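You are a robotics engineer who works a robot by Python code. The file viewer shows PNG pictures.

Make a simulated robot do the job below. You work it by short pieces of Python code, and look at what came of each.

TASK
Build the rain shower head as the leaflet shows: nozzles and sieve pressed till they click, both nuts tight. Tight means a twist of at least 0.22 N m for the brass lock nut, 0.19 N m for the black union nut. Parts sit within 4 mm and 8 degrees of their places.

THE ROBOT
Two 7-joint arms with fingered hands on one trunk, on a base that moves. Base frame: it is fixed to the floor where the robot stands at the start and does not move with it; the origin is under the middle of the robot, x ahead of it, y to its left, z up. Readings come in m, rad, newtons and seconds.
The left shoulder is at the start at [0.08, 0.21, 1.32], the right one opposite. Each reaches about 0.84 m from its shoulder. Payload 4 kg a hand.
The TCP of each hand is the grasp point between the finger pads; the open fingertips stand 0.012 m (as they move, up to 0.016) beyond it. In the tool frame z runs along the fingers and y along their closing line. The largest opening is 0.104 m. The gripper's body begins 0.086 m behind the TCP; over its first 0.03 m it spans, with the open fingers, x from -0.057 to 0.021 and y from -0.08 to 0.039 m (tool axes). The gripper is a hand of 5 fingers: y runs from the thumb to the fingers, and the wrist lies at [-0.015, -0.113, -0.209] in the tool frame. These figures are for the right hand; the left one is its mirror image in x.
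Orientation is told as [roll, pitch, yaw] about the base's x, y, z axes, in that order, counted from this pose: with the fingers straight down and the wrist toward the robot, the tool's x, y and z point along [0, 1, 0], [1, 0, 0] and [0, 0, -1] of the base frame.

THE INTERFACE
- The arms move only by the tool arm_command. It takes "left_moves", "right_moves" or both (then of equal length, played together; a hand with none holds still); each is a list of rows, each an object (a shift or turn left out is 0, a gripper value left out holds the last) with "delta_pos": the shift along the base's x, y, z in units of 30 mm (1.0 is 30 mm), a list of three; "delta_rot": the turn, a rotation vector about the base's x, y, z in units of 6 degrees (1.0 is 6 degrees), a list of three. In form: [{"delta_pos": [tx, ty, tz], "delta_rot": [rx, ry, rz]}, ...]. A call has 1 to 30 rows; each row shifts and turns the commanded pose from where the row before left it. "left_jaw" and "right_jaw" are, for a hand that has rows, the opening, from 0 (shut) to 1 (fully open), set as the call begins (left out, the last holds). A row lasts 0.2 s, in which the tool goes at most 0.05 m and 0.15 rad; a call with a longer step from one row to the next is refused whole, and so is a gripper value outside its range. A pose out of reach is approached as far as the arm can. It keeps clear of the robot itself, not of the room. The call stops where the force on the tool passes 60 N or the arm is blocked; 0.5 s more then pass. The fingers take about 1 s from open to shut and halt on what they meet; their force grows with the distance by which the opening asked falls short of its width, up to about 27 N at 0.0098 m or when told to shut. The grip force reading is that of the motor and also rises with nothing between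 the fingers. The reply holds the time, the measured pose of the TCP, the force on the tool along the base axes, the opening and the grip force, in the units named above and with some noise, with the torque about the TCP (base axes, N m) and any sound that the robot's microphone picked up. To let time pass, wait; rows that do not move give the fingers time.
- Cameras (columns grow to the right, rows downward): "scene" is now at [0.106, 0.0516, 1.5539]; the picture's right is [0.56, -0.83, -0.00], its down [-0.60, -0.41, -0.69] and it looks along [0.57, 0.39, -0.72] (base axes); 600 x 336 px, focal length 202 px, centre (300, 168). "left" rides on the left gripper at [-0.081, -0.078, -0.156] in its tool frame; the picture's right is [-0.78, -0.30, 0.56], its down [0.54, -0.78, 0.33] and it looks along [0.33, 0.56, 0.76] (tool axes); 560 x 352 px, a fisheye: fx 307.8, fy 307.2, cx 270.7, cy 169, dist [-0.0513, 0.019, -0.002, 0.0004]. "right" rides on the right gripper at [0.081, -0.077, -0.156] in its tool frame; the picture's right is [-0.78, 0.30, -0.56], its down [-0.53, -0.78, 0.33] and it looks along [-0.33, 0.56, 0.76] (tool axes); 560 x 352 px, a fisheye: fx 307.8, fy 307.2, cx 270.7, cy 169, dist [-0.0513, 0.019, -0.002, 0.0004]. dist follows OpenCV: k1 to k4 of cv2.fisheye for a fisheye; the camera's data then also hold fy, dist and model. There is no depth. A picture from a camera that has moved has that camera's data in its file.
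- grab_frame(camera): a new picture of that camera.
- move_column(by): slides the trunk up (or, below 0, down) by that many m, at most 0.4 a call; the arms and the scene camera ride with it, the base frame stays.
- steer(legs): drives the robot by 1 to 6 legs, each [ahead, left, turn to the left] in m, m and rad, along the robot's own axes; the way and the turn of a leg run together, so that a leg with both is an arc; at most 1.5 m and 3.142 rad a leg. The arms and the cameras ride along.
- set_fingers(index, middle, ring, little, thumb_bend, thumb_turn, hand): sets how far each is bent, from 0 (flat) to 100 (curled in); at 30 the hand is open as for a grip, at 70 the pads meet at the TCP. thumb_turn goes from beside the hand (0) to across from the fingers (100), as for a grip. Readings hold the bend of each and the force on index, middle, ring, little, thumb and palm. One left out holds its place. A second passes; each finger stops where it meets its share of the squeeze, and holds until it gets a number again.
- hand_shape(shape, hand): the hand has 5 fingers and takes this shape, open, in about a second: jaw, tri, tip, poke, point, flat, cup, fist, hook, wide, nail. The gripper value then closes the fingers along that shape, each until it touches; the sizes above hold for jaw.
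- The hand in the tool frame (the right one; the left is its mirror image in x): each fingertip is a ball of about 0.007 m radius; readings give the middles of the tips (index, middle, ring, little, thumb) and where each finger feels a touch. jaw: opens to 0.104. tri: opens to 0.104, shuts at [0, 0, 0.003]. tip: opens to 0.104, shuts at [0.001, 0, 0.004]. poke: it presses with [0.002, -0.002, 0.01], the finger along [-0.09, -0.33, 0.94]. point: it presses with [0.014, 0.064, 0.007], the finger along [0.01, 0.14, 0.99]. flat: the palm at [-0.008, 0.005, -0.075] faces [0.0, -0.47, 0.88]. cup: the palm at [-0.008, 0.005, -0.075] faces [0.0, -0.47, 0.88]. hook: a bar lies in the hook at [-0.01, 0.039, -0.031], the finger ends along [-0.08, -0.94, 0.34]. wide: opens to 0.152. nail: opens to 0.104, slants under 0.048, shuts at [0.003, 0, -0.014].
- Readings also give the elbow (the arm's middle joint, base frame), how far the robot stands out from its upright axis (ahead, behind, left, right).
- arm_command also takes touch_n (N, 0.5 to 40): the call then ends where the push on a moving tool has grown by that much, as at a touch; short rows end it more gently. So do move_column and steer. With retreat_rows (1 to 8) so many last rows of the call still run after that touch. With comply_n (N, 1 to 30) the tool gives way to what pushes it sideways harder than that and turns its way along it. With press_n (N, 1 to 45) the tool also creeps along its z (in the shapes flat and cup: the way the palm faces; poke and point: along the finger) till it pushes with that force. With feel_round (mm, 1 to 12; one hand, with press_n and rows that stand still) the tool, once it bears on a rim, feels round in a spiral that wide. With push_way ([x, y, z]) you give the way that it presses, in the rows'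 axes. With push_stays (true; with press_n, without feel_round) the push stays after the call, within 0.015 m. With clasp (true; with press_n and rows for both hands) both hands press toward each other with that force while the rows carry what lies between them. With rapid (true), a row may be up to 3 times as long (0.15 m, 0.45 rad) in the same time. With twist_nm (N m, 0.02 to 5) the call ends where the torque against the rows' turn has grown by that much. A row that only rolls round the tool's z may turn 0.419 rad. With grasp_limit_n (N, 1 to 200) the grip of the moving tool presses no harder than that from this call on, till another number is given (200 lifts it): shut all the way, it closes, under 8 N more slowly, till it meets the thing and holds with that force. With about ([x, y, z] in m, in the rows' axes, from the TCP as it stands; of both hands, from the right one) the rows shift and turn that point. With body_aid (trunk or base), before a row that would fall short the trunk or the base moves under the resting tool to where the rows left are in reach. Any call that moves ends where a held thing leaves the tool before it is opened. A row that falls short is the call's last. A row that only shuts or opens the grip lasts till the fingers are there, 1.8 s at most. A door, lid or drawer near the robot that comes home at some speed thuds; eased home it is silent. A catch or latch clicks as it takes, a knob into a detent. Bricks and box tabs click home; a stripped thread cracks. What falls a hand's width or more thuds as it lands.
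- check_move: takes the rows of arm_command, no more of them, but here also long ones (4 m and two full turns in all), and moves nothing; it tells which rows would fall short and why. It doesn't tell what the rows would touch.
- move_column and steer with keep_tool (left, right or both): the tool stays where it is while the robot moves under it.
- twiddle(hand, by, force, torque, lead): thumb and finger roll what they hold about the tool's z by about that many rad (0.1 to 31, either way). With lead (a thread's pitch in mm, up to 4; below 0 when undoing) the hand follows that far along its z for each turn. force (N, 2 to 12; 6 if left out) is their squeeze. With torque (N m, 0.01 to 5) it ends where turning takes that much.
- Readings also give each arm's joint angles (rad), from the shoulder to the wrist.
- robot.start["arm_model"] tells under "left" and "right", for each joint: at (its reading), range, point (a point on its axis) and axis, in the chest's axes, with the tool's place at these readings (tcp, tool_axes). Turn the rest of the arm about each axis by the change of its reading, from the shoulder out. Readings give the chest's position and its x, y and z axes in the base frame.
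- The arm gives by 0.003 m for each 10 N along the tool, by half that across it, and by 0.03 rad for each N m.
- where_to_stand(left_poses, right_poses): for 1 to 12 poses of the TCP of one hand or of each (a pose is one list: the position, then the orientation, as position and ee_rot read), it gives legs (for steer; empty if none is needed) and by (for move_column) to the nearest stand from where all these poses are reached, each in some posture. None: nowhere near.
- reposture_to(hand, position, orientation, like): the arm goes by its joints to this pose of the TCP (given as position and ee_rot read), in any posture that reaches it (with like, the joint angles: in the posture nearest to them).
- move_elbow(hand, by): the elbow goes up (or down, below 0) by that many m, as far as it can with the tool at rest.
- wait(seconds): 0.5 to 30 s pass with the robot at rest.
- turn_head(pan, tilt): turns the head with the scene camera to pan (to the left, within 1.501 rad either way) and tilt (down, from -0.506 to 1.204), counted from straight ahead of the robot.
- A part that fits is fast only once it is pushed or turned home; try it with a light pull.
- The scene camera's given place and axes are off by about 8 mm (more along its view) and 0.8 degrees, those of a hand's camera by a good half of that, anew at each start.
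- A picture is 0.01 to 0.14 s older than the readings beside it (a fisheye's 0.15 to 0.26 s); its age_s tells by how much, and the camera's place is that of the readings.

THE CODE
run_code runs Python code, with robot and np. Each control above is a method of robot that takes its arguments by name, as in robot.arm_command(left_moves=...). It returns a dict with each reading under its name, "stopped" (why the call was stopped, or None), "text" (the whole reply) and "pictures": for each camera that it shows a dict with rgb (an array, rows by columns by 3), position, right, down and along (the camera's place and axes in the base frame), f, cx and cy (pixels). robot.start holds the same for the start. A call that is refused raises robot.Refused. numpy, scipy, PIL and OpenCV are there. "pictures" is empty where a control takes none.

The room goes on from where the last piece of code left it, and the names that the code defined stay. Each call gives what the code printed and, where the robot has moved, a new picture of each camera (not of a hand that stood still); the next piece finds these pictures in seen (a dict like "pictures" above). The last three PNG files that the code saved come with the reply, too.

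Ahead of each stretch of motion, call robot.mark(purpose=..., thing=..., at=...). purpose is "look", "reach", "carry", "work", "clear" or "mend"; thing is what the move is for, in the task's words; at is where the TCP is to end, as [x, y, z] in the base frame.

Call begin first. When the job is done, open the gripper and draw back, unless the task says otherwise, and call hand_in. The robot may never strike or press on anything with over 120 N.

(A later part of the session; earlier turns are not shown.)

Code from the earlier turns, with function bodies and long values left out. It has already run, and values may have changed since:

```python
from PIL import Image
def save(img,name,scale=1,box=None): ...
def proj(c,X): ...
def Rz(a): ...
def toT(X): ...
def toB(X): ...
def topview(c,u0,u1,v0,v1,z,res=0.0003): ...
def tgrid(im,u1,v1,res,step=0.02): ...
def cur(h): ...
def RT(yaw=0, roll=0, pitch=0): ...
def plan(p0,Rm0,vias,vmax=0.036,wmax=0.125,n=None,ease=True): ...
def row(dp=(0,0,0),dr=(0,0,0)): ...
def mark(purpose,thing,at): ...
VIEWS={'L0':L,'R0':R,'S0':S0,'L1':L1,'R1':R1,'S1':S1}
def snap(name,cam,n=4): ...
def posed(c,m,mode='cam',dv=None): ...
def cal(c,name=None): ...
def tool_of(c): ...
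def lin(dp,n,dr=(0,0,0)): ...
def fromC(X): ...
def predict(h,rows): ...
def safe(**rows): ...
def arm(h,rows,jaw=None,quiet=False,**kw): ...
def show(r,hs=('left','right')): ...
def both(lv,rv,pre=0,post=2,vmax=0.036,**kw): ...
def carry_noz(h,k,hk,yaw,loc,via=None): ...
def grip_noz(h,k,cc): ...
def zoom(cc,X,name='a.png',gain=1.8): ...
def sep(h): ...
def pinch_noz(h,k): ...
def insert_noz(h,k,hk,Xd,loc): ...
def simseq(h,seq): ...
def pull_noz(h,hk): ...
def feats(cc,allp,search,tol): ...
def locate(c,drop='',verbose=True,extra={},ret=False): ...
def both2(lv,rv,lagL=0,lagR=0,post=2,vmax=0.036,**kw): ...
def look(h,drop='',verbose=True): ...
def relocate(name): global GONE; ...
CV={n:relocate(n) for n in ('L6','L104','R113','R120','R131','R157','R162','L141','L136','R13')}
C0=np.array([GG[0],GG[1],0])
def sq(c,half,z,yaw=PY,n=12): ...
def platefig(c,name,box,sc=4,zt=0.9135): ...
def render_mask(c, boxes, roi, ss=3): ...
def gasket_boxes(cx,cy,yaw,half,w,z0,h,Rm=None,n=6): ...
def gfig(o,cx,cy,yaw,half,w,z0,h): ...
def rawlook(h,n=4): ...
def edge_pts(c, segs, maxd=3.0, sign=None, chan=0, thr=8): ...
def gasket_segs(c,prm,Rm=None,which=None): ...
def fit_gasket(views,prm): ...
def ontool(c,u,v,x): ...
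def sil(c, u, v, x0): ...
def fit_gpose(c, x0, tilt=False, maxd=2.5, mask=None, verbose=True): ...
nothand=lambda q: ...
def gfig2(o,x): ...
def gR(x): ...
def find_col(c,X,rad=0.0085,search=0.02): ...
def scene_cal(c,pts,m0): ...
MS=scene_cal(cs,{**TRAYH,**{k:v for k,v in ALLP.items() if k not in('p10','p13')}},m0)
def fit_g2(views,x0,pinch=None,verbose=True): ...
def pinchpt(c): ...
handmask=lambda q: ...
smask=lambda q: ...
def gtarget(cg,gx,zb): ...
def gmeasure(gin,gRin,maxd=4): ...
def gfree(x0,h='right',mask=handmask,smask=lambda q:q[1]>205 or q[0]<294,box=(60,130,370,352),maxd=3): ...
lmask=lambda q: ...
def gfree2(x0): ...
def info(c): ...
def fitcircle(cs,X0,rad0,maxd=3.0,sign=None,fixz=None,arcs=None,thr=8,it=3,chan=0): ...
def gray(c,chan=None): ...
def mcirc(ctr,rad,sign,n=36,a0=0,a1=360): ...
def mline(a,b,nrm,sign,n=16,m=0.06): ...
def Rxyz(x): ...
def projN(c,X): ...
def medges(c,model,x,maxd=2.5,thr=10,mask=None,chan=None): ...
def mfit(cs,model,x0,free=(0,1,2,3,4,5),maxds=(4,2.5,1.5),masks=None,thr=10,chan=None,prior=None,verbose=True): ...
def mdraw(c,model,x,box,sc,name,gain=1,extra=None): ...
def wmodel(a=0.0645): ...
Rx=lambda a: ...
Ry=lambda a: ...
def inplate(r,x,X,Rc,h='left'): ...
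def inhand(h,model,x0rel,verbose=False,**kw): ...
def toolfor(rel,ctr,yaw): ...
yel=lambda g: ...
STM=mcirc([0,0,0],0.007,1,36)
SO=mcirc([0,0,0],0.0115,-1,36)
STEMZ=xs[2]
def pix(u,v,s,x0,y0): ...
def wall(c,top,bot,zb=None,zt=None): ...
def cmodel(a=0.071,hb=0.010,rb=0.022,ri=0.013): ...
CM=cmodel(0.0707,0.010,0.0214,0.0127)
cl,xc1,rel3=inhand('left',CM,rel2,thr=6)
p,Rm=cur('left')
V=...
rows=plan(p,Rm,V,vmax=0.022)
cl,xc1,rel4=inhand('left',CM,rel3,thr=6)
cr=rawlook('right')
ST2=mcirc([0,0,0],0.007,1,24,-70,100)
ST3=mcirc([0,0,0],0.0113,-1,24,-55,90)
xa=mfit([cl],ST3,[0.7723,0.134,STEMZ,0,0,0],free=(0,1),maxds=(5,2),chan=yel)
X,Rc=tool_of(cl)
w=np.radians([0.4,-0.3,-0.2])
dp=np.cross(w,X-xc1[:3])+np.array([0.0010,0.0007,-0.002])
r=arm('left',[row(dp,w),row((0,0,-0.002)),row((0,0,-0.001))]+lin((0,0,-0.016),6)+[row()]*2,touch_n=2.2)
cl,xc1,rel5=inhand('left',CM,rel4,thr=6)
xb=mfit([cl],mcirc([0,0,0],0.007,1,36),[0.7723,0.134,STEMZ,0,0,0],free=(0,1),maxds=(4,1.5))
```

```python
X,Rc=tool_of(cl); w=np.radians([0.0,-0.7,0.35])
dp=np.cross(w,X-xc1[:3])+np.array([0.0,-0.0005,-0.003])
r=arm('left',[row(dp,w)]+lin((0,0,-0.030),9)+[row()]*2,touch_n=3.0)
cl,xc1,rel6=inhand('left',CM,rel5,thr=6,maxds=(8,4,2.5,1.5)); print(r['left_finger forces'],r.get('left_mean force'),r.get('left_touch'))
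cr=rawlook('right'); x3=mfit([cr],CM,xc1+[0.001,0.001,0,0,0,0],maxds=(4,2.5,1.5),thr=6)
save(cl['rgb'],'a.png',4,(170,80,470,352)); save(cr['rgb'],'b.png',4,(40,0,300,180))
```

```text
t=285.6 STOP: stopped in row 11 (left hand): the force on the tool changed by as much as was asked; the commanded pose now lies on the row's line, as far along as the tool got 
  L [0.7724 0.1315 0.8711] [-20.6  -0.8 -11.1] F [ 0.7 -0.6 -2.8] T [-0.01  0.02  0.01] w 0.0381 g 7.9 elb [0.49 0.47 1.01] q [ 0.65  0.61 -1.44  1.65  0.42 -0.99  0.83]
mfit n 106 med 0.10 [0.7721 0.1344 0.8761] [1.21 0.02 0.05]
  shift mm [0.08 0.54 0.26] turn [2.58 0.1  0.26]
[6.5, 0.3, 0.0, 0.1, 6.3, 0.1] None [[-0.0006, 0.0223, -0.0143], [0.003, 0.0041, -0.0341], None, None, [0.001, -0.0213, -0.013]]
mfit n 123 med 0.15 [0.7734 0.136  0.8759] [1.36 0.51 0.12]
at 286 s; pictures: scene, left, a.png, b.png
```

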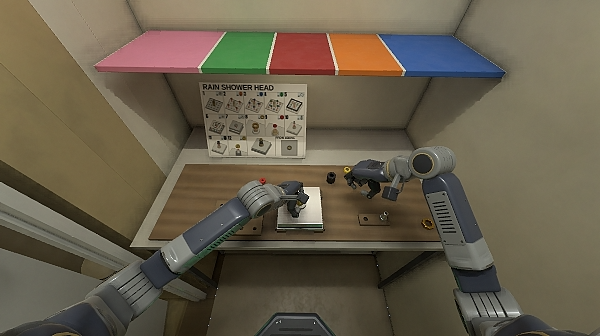

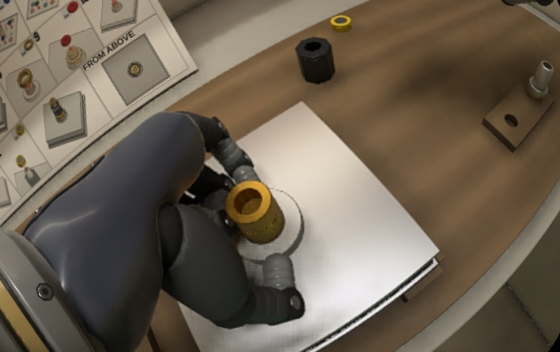

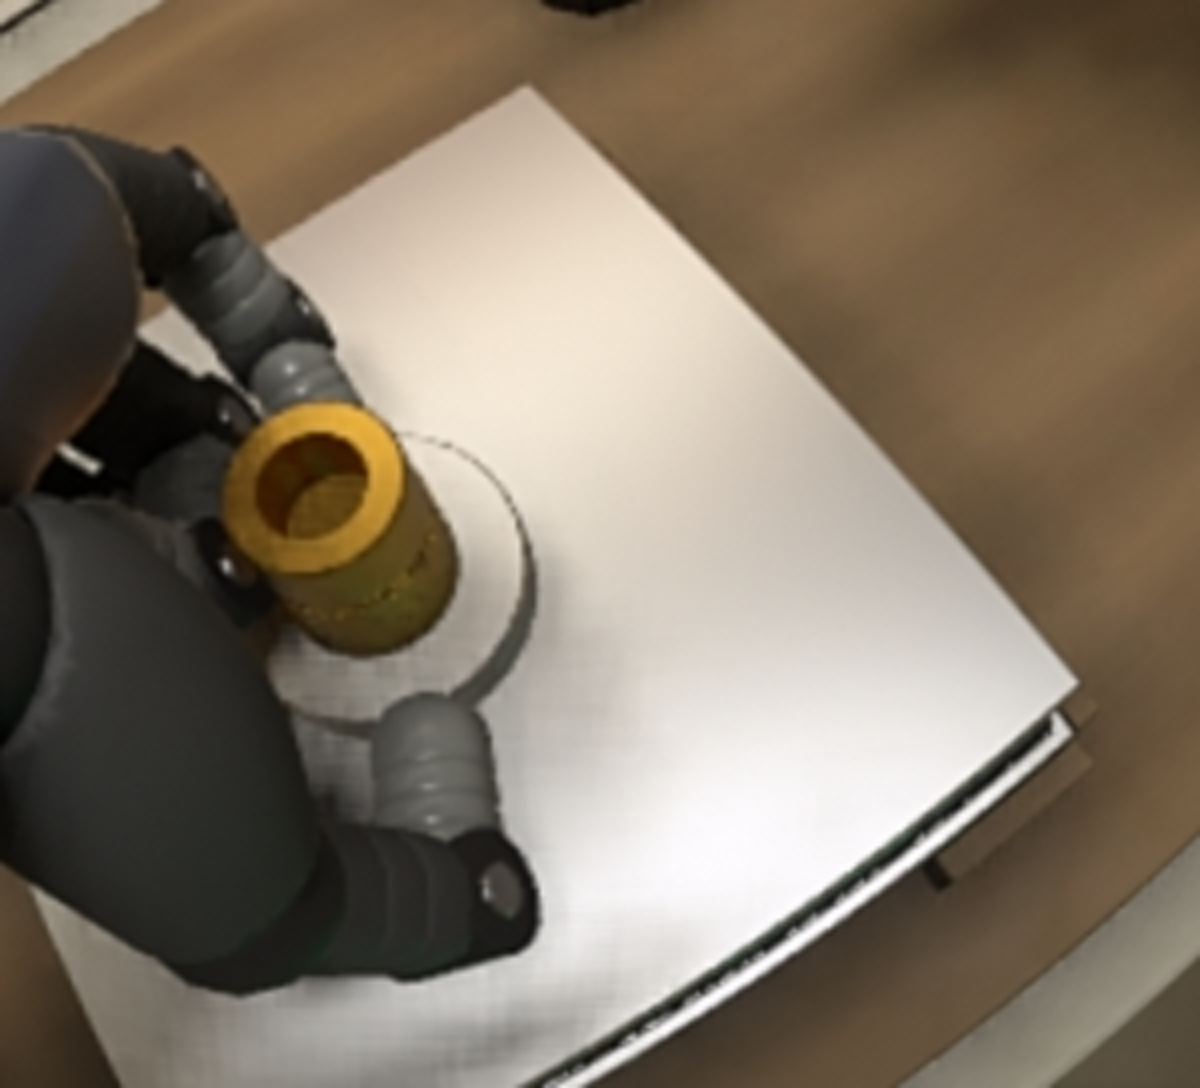

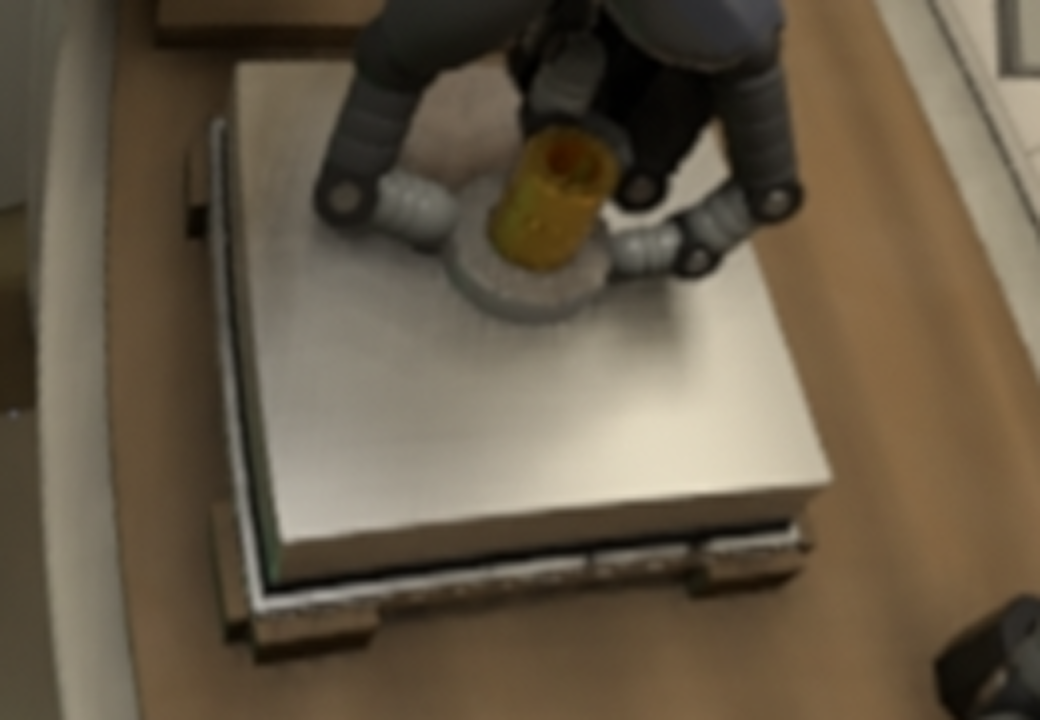

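```python
X,Rc=tool_of(cl); w=np.radians([0.0,0,-0.45])
dp=np.cross(w,X-xc1[:3])+np.array([0.0,0.0,-0.002])
r=arm('left',[row(dp,w),row((0,0,-0.0015)),row(),row()])
print(r['left_mean force'])
cr=rawlook('right'); x3=mfit([cr],CM,x3,maxds=(4,2.5,1.5),thr=6)
LN=np.array([0.732,-0.298,0.838])
for k,c in VIEWS.items():
    if k[0]=='S': continue
    p=np.ravel(proj(c,toB(LN)))
    if 15<p[0]<545 and 15<p[1]<337: print(k,info(c),np.round(p,0),round(np.linalg.norm(toT(np.array(c['position']))-LN),3))
s=posed(snap('S6','scene'),MS); q=np.ravel(proj(s,toB(LN))); print(q)
save(s['rgb'],'a.png',16,(int(q[0])-25,int(q[1])-20,int(q[0])+25,int(q[1])+20))
```

```text
t=286.5  
  L [0.7729 0.1323 0.8709] [-20.7  -0.6 -11.7] F [-0.5 -0.7  3.4] T [0.05 0.07 0.  ] w 0.0384 g 8.2 elb [0.49 0.47 1.01] q [ 0.65  0.62 -1.45  1.64  0.44 -0.98  0.82]
[0.49, -0.71, 4.38]
mfit n 125 med 0.15 [0.7736 0.136  0.8758] [1.29 0.53 0.02]
R0 [ 0.507 -0.037  1.275] [251. 159.] 0.557
R113 [0.648 0.164 1.029] [456. 331.] 0.507
R114 [0.651 0.167 1.023] [459. 332.] 0.507
R115 [0.651 0.166 1.015] [464. 332.] 0.503
R131 [0.724 0.226 1.032] [438. 159.] 0.559
R132 [0.725 0.229 1.02 ] [444. 157.] 0.557
R133 [0.725 0.23  1.016] [446. 157.] 0.557
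R157 [0.737 0.196 1.03 ] [451. 221.] 0.53
R158 [0.735 0.198 1.023] [455. 220.] 0.53
R159 [0.736 0.198 1.013] [461. 218.] 0.526
[427.5776 222.2294]
at 287 s; pictures: scene, a.png
```

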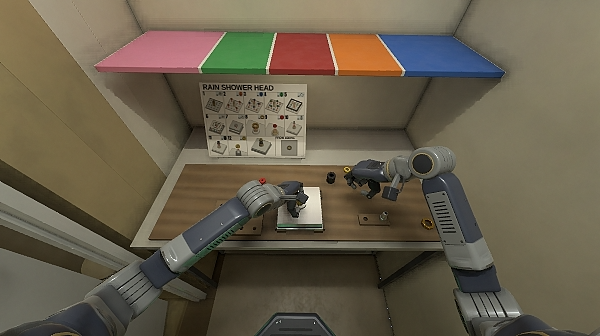

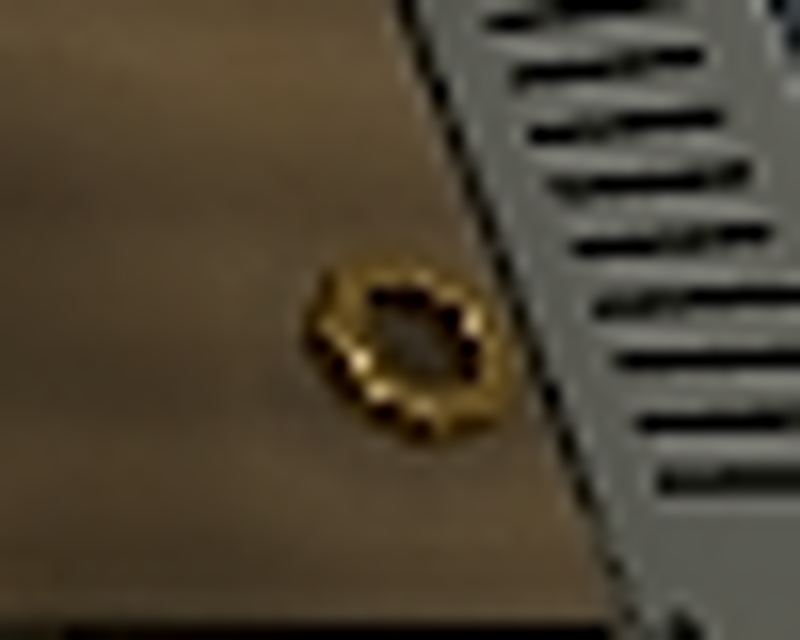

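```python
cr=cal(snap('Rcov','right',8)) if False else rawlook('right',8)
save(np.clip(cr['rgb']*1.5,0,255).astype(np.uint8),'a.png',8,(80,100,260,175))
c=VIEWS['L210']; save(c['rgb'],'b.png',9,(60,10,190,110))
cl=rawlook('left',8); save(np.clip(cl['rgb']*1.2,0,255).astype(np.uint8),'c.png',8,(320,230,460,352))
```

```text
at 287 s; pictures: a.png, b.png, c.png
```

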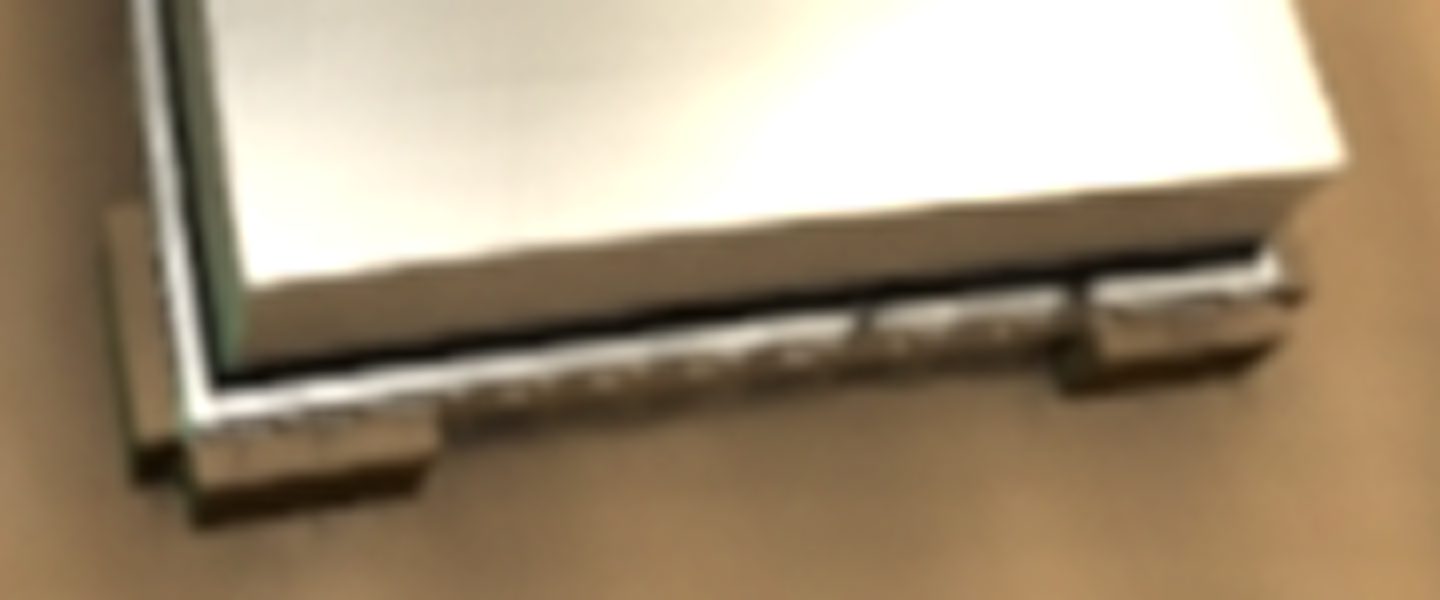

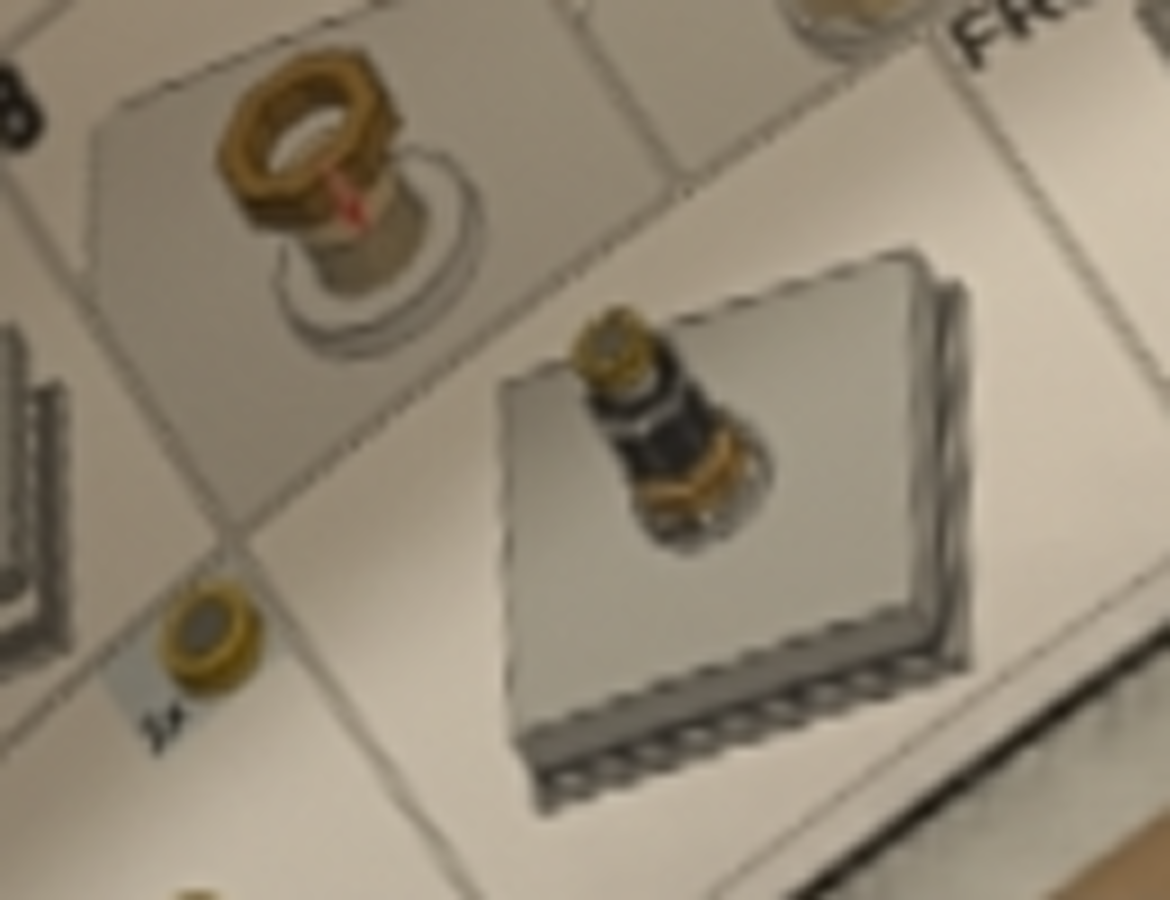

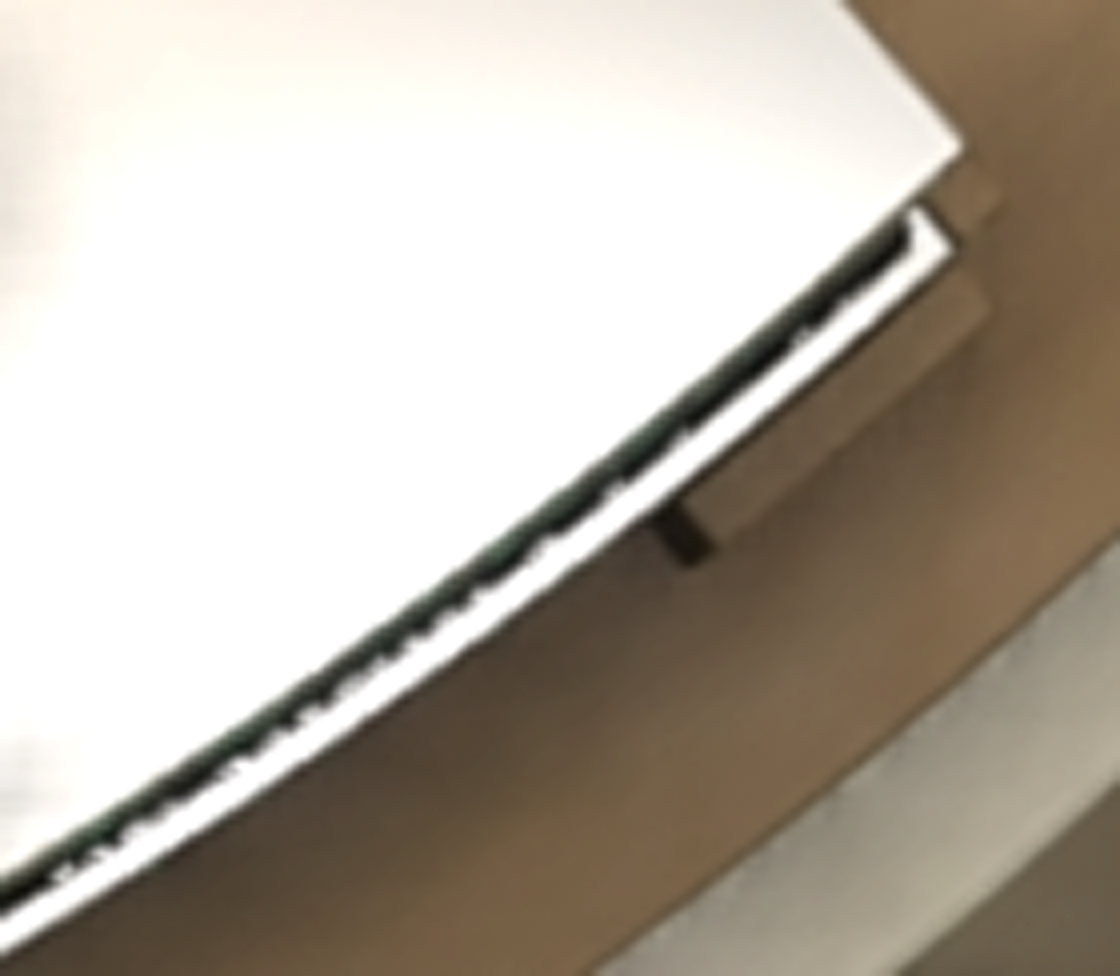

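```python
red=lambda g: g[...,0]-g[...,1]
RM=mcirc([0,0,0],0.003,1,16)
cs=[CV['Lc'],cal(VIEWS['R192']),CV['Lg']]
for c in cs:
    q=np.ravel(proj(c,toB(np.array([0.893,0.279,0.846])))); print(q)
ims=[]
for c in cs+[cal(VIEWS['L210'])][:0]:
    q=np.ravel(proj(c,toB(np.array([0.893,0.279,0.842])))).astype(int)
    ims.append(np.array(Image.fromarray(c['rgb'].astype(np.uint8)).crop((q[0]-22,q[1]-22,q[0]+22,q[1]+22)).resize((440,440),Image.BICUBIC))); print(q-22)
save(np.hstack(ims),'a.png')
for yaw in (15,0,-15,-30):
    print('yaw',yaw); simseq('right',[(np.array([0.75,-0.18,0.935]),RT((47+yaw)/2-5)),(np.array([0.732,-0.298,0.875]),RT(yaw)),(np.array([0.732,-0.298,0.826]),RT(yaw))])
```

```text
[484.5057 104.5187]
[292.287   94.2738]
[224.0177 119.0115]
[461  85]
[267  74]
[204  98]
yaw 15
[ 0.75  -0.18   0.935] 26 margin 0.50 [ 1.25  0.56 -0.93  1.75  0.84 -1.5  -0.52] [ 0.4  -0.22  0.99]
[ 0.732 -0.298  0.875] 15 margin 0.46 [ 1.41  0.53 -0.86  1.5   0.85 -1.37 -0.75] [ 0.37 -0.21  0.99]
[ 0.732 -0.298  0.826] 15 margin 0.45 [ 1.42  0.47 -0.88  1.4   0.83 -1.26 -0.85] [ 0.37 -0.2   0.98]
yaw 0
[ 0.75  -0.18   0.935] 18 margin 0.51 [ 1.25  0.51 -0.94  1.8   0.74 -1.48 -0.4 ] [ 0.39 -0.2   0.98]
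[ 0.732 -0.298  0.875] 0 margin 0.45 [ 1.42  0.44 -0.87  1.61  0.65 -1.31 -0.48] [ 0.37 -0.19  0.97]
[ 0.732 -0.298  0.826] 0 margin 0.43 [ 1.44  0.37 -0.89  1.5   0.63 -1.18 -0.58] [ 0.36 -0.17  0.97]
yaw -15
[ 0.75  -0.18   0.935] 11 margin 0.52 [ 1.24  0.47 -0.95  1.85  0.63 -1.47 -0.27] [ 0.39 -0.19  0.98]
[ 0.732 -0.298  0.875] -15 margin 0.47 [ 1.39  0.37 -0.87  1.68  0.42 -1.28 -0.19] [ 0.37 -0.17  0.97]
[ 0.732 -0.298  0.826] -15 margin 0.45 [ 1.42  0.29 -0.89  1.58  0.39 -1.13 -0.27] [ 0.36 -0.15  0.96]
yaw -30
[ 0.75  -0.18   0.935] 4 margin 0.53 [ 1.23  0.44 -0.95  1.89  0.51 -1.47 -0.14] [ 0.39 -0.18  0.97]
[ 0.732 -0.298  0.875] -30 margin 0.53 [ 1.33  0.32 -0.87  1.73  0.18 -1.28  0.13] [ 0.37 -0.15  0.96]
[ 0.732 -0.298  0.826] -30 margin 0.51 [ 1.36  0.24 -0.89  1.62  0.14 -1.13  0.08] [ 0.36 -0.13  0.96]
at 287 s; pictures: a.png
```

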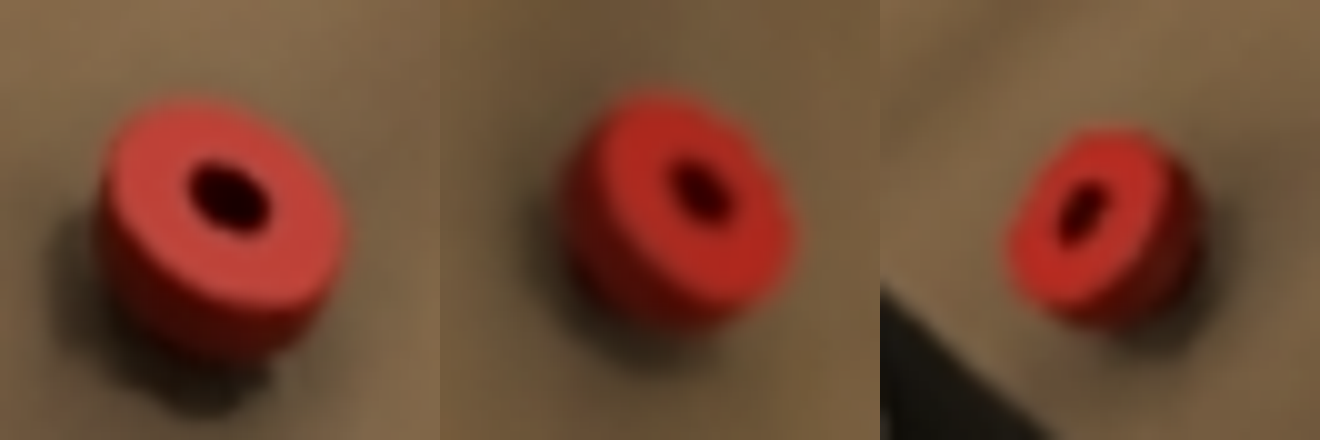

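```python
RS=mcirc([0,0,0],0.0033,1,16)
xr=mfit(cs,RS,[0.893,0.2775,0.848,0,0,0],free=(0,1,2),maxds=(4,3,2),chan=lambda g:g[...,0])
print(fitcircle(cs,xr[:3],0.0105,sign=-1,maxd=2,chan=lambda g:g[...,0]))
mark('clear','cover',np.array([0.78,0.17,0.91]))
r=arm('left',[row((0.0006,0.003,0)),row((0.0006,0.003,0.001))],jaw=0.50)
print(r['left_finger forces'],r.get('left_touch'))
mark('reach','brass lock nut',np.array([0.732,-0.298,0.826]))
p,Rm=cur('left')
lv=[(p+[0.003,0.014,0.014],Rm),(p+[0.02,0.055,0.04],Rz(np.radians(-12))@Rx(-14)@RT(0)),(np.array([0.875,0.275,0.915]),RT(-12))]
rv=[(np.array([0.755,-0.17,0.935]),RT(20)),(np.array([0.735,-0.285,0.895]),RT(-5)),(np.array([0.732,-0.296,0.868]),RT(-10))]
r=both2(lv,rv,post=3,right_jaw=0.44)
cr=rawlook('right'); cl=rawlook('left')
save(cr['rgb'],'a.png',2); save(cl['rgb'],'b.png',2)
```

```text
mfit n 48 med 0.26 [0.893  0.2802 0.8466] [0. 0. 0.]
(array([0.8934, 0.28  , 0.8461, 0.0113]), 216, np.float64(0.3417662110645208))
t=287.4  
  L [0.7741 0.1388 0.8722] [-20.7  -0.9 -11.6] F [-0.7  1.5  7.1] T [ 0.03  0.01 -0.02] w 0.05 g 0.1 elb [0.49 0.47 1.  ] q [ 0.67  0.62 -1.45  1.65  0.45 -0.98  0.8 ]
[3.7, 0.0, 0.0, 0.0, 3.2, 0.1] [[0.0038, 0.0268, -0.0054], None, None, None, [0.0018, -0.0257, -0.006]]
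t=290.1  
  L [0.8753 0.2746 0.9106] [  0.1   0.1 -12.1] F [ 0.3  0.2 -0.6] T [-0.   -0.01 -0.01] w 0.0526 g 0.2 elb [0.55 0.52 1.08] q [ 0.65  0.96 -1.35  1.46  0.61 -1.12  0.54]
  R [ 0.7318 -0.2973  0.8682] [ -0.   -0.2 -10.3] F [0.7 0.7 0.4] T [ 0.    0.   -0.04] w 0.0455 g 0.1 elb [ 0.37 -0.17  0.96] q [ 1.42  0.37 -0.86  1.66  0.49 -1.27 -0.32]
at 290 s; pictures: scene, right, left, a.png, b.png
```

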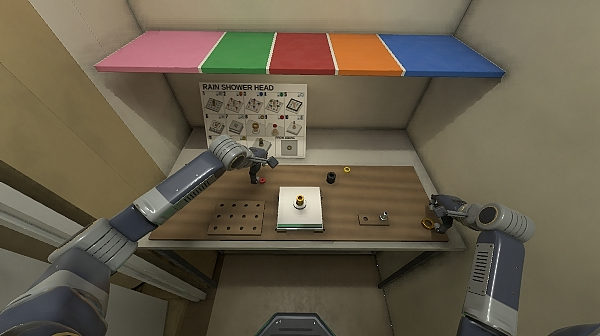

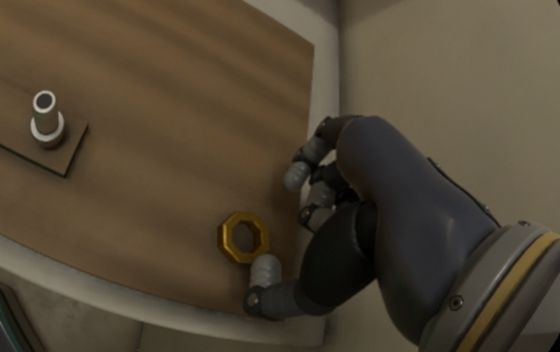

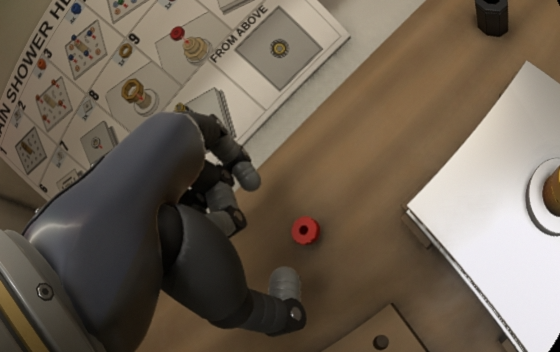

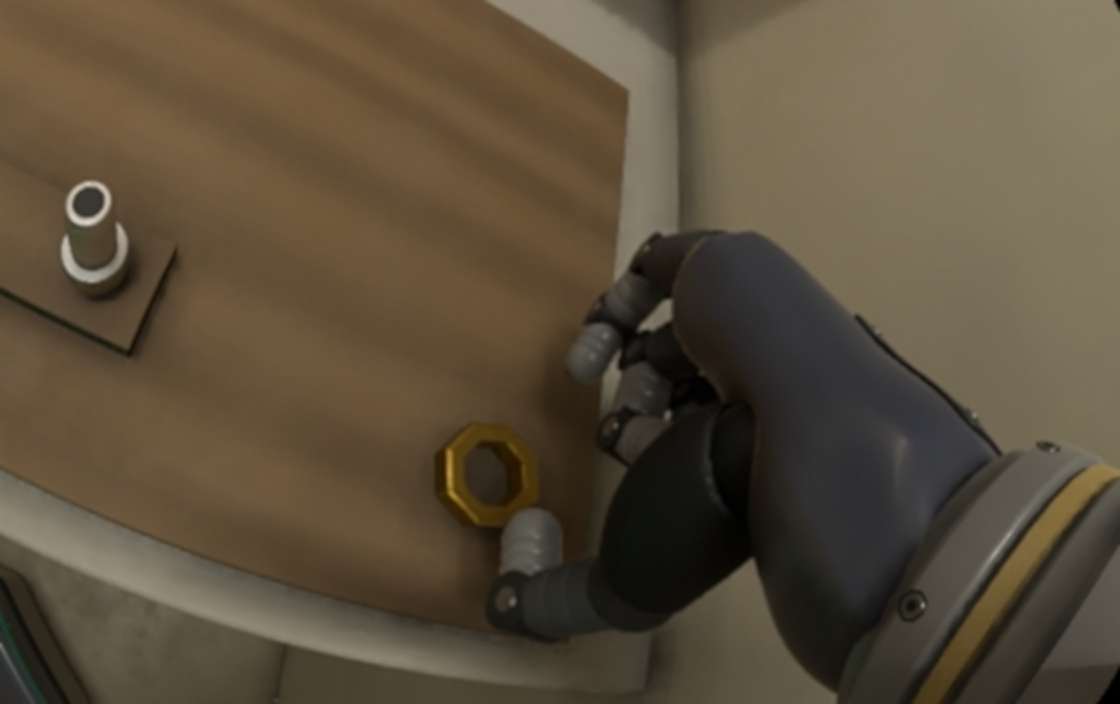

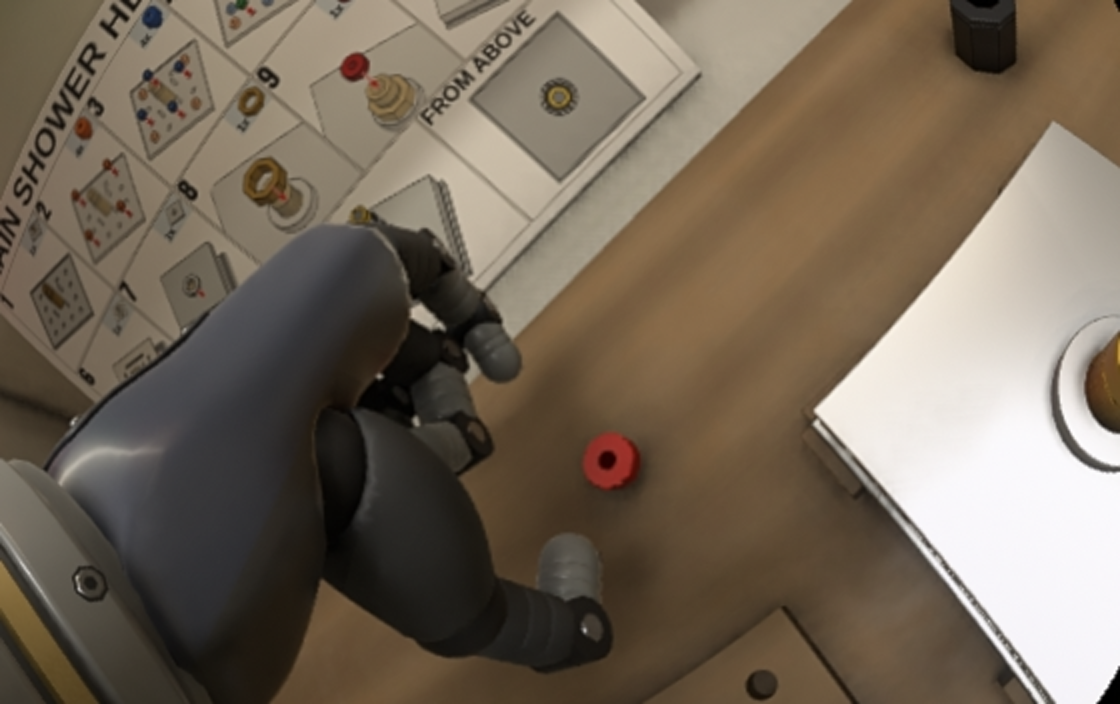

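```python
CV['Rn']=cr; CV['Lr']=cl
tv=topview(cr,0.69,0.77,-0.345,-0.265,0.841,0.0001)
save(np.array(tgrid(np.clip(tv*1.6,0,255).astype(np.uint8),0.77,-0.265,0.0001,0.01)),'a.png')
save(np.clip(cr['rgb']*1.6,0,255).astype(np.uint8),'b.png',14,(210,203,280,273))
print(info(cr))
```

```text
[ 0.669 -0.203  1.026]
at 290 s; pictures: a.png, b.png
```

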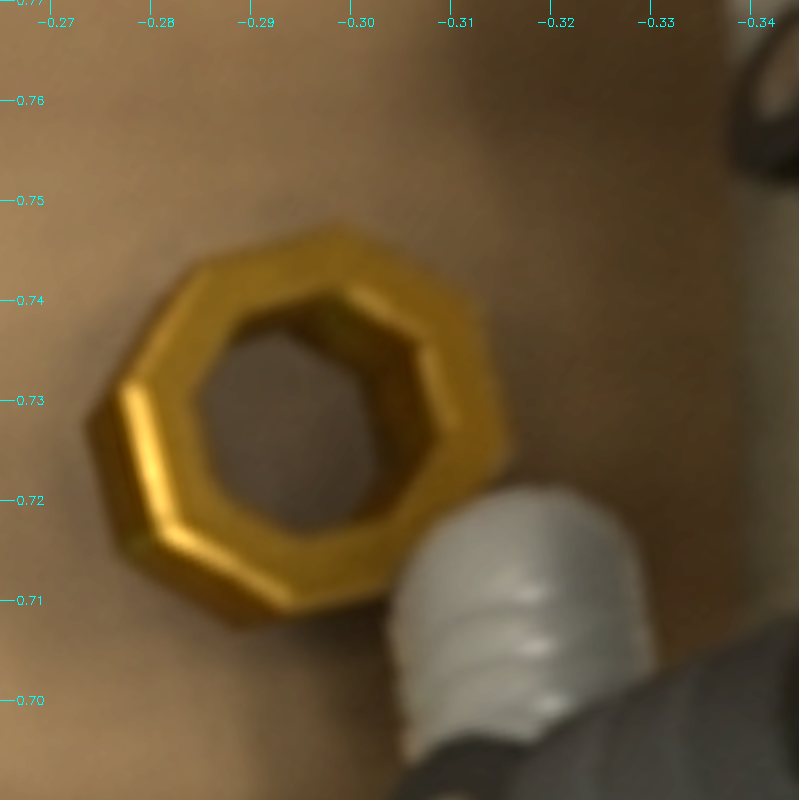

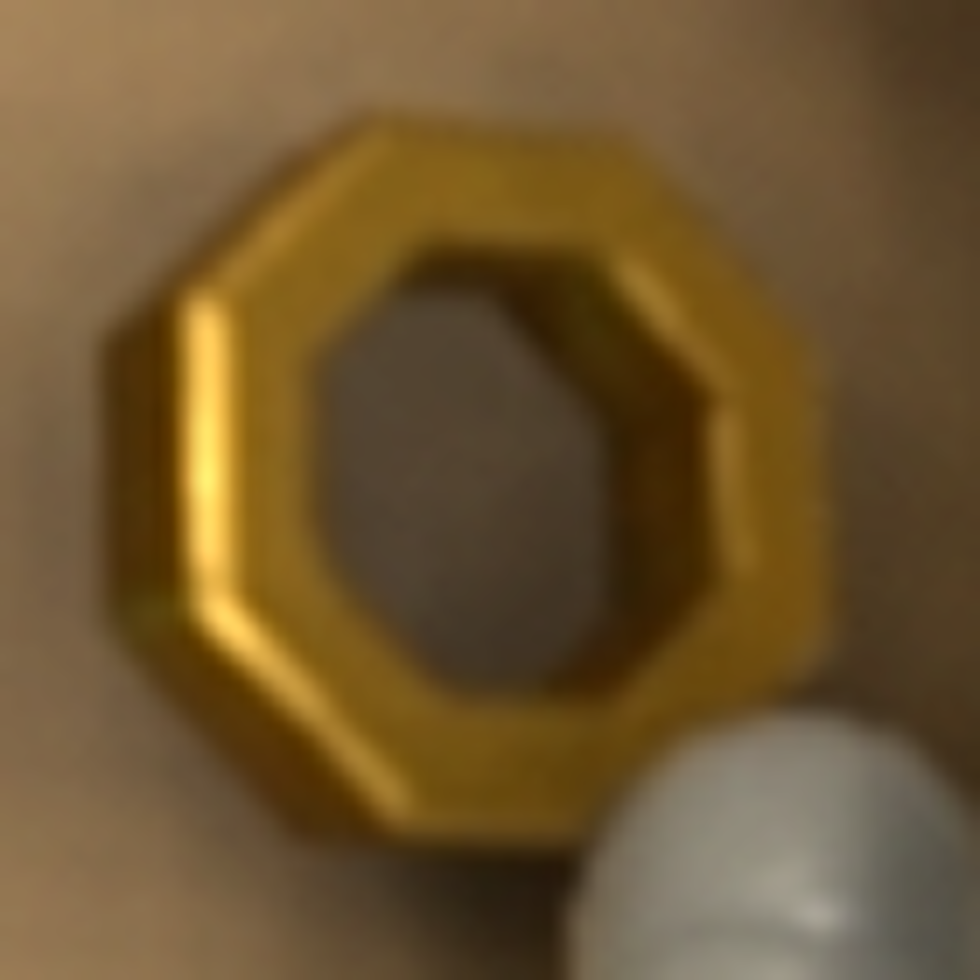

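```python
def octo(ap,z,sign,n=6):
    m=[]
    for k in range(8):
        Q=Rz(k*np.pi/4); hw=ap*np.tan(np.pi/8)
        m+=mline(Q@[ap,-hw,z],Q@[ap,hw,z],Q@[1,0,0],sign,n,0.15)
    return m
xn0=np.array([0.7279,-0.296,0.8424,np.radians(-30.5),0,0])
for ai in (0.0118,0.0122,0.0126):
    xn=mfit([cr],octo(ai,0,1),xn0,free=(0,1,3),maxds=(2.5,1.5),chan=yel,thr=5)
for ao in (0.0176,0.018,0.0184):
    xn=mfit([cr],octo(ao,0,-1),xn0,free=(0,1,3),maxds=(2.5,1.5),chan=yel,thr=5)
NM=octo(0.018,0,-1)+octo(0.0122,0,1)
xn=mfit([cr],NM,xn0,free=(0,1,3),maxds=(2.5,1.5),chan=yel,thr=5)
mdraw(cr,NM,xn,(210,203,280,273),14,'b.png',gain=1.6)
PINR=np.array([0.0012,-0.0003,-0.0142])
Rg=RT(np.degrees(xn[3]))
tg=np.array([xn[0],xn[1],0.8324+0.012])-Rg@PINR
p,Rm=cur('right')
r=arm('right',plan(p,Rm,[(tg+[0,0,0.012],Rg),(tg,Rg)],vmax=0.012)+[row()]*3)
print(r['right_fingertips'])
cr=rawlook('right'); X,Rc=tool_of(cr)
xn=mfit([cr],NM,xn,free=(0,1,3),maxds=(4,2.5,1.5),chan=yel,thr=5); inplate(r,xn,X,Rc,'right')
mdraw(cr,NM,xn,(220,130,370,330),5,'a.png',gain=1.6)
```

```text
mfit n 46 med 0.38 [ 0.7279 -0.296   0.8424] [-30.71   0.     0.  ]
mfit n 39 med 0.57 [ 0.728  -0.2959  0.8424] [-57.1   0.    0. ]
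mfit n 23 med 0.45 [ 0.728  -0.2961  0.8424] [-63.08   0.     0.  ]
mfit n 43 med 0.35 [ 0.7278 -0.2951  0.8424] [-30.04   0.     0.  ]
mfit n 45 med 0.30 [ 0.7276 -0.2956  0.8424] [-30.6   0.    0. ]
mfit n 42 med 0.29 [ 0.7277 -0.2958  0.8424] [-30.26   0.     0.  ]
mfit n 80 med 0.54 [ 0.7274 -0.2956  0.8424] [-31.05   0.     0.  ]
t=292.0  
  R [ 0.7277 -0.2965  0.831 ] [  0.2   0.1 -30.4] F [-0.5  1.  -0.3] T [0.01 0.02 0.02] w 0.0455 g 0.1 elb [ 0.36 -0.12  0.95] q [ 1.36  0.22 -0.84  1.65  0.14 -1.15  0.05]
[[0.0014, 0.0298, -0.0128], [-0.0088, -0.0042, -0.0477], [-0.0248, -0.0067, -0.0555], [-0.0364, -0.0078, -0.0619], [0.0016, -0.0312, -0.0144]]
mfit n 66 med 0.53 [ 0.728  -0.2966  0.8424] [-29.23   0.     0.  ]
 tips [array([29.5,  0.7,  1.4]), array([-4.7, -9. , 36.3]), array([-31.5,   2.1,   3. ])]  touch []
at 292 s; pictures: scene, right, b.png, a.png
```

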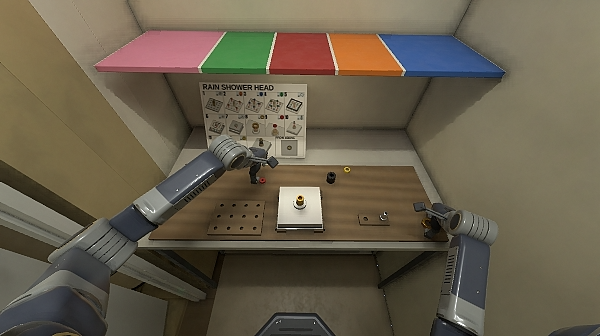

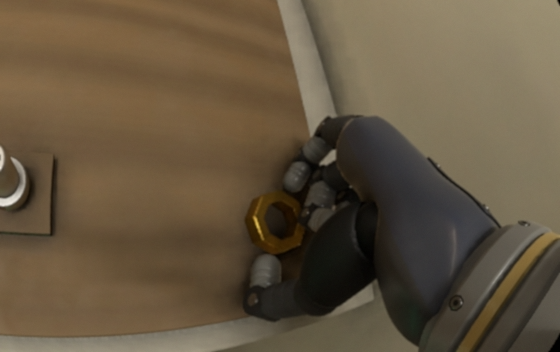

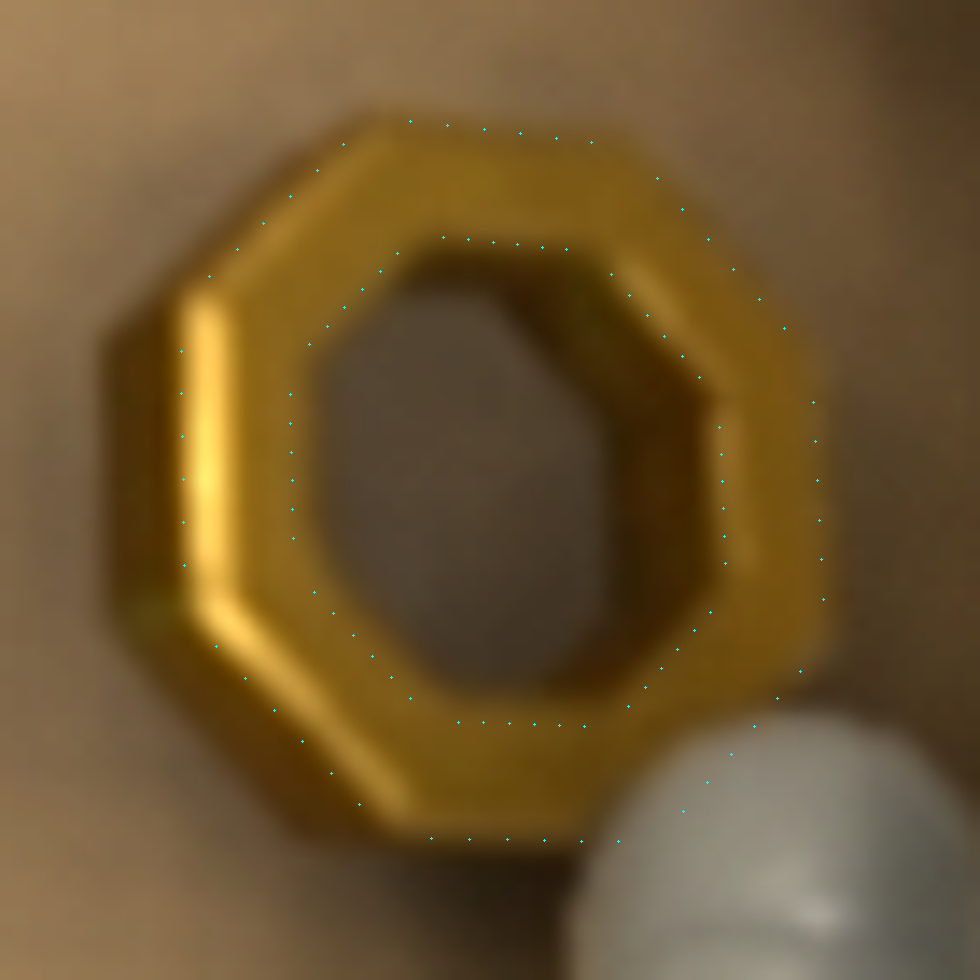

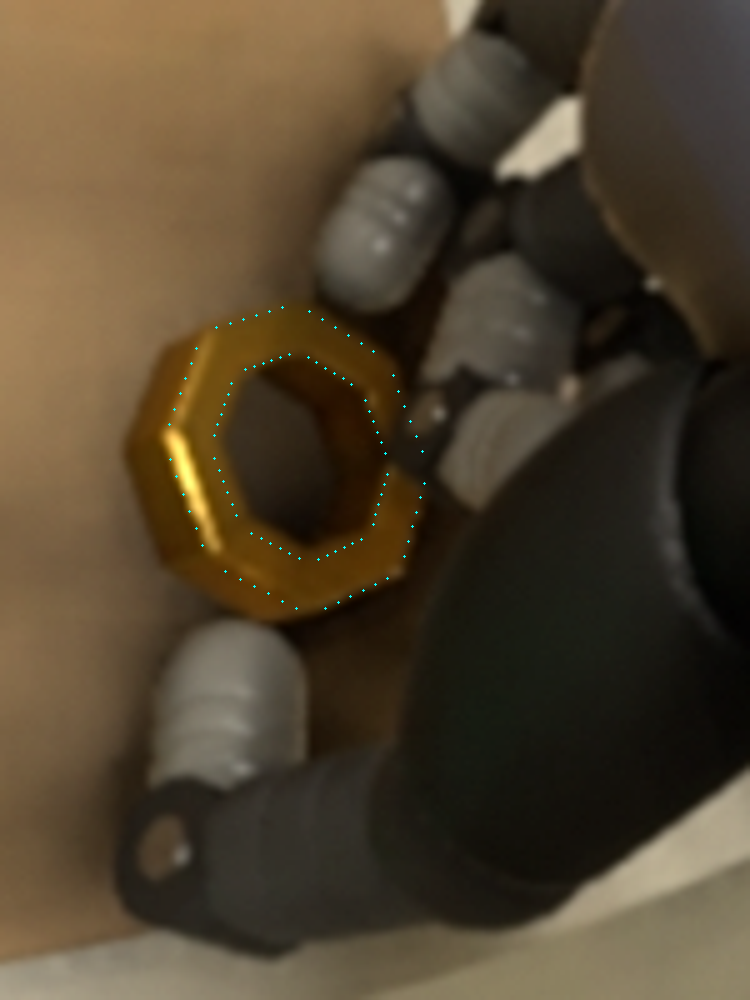

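```python
Rn=Rxyz(xn)
r=arm('right',[row(Rn@np.array([0.0008,-0.001,-0.002])),row(),row()],press_n=3)
print(r['right_finger forces'])
r=arm('right',[row()]*9,jaw=0.0,press_n=3,grasp_limit_n=8)
print(r['right_finger forces'],r['right_bend'])
NM=octo(0.0182,0,-1)+octo(0.0115,0,1)
cr=rawlook('right'); X,Rc=tool_of(cr)
xn=mfit([cr],NM,xn,free=(0,1,3),maxds=(4,2.5,1.5),chan=yel,thr=5); inplate(r,xn,X,Rc,'right')
mdraw(cr,NM,xn,(220,130,370,330),5,'a.png',gain=1.6)
reln=(Rc.T@(xn[:3]-X),Rc.T@Rxyz(xn)); print(reln[0])
```

```text
t=292.8  
  R [ 0.7292 -0.2974  0.8258] [  0.2   0.  -30.4] F [1.3 0.4 1.6] T [ 0.    0.   -0.03] w 0.0455 g 0.1 elb [ 0.36 -0.12  0.95] q [ 1.36  0.22 -0.84  1.64  0.14 -1.13  0.04]
[1.7, 0.0, 0.0, 0.0, 0.6, 0.1]
t=295.0  
  R [ 0.7286 -0.2982  0.8246] [  0.3   0.1 -30.4] F [-0.6  0.5  2.7] T [0.02 0.01 0.01] w 0.0313 g 8.1 elb [ 0.36 -0.12  0.96] q [ 1.36  0.22 -0.84  1.64  0.14 -1.13  0.04]
[9.3, 0.0, 0.1, 0.1, 8.3, 0.0] [70.0, 100.0, 100.0, 100.0, 50.0, 100.0]
mfit n 85 med 0.38 [ 0.729  -0.2951  0.8424] [-30.09   0.     0.  ]
 tips [array([23.5, -0.4, -4.4]), array([ -2.6, -11.9,  40.6]), array([-23.3,  -0.7,  -3. ])]  touch [array([17.7, -2.2, -6.6]), None, None, None, array([-17.6,  -2.3,  -6.3])]
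[ 0.003  -0.0012 -0.0178]
at 295 s; pictures: scene, right, a.png
```

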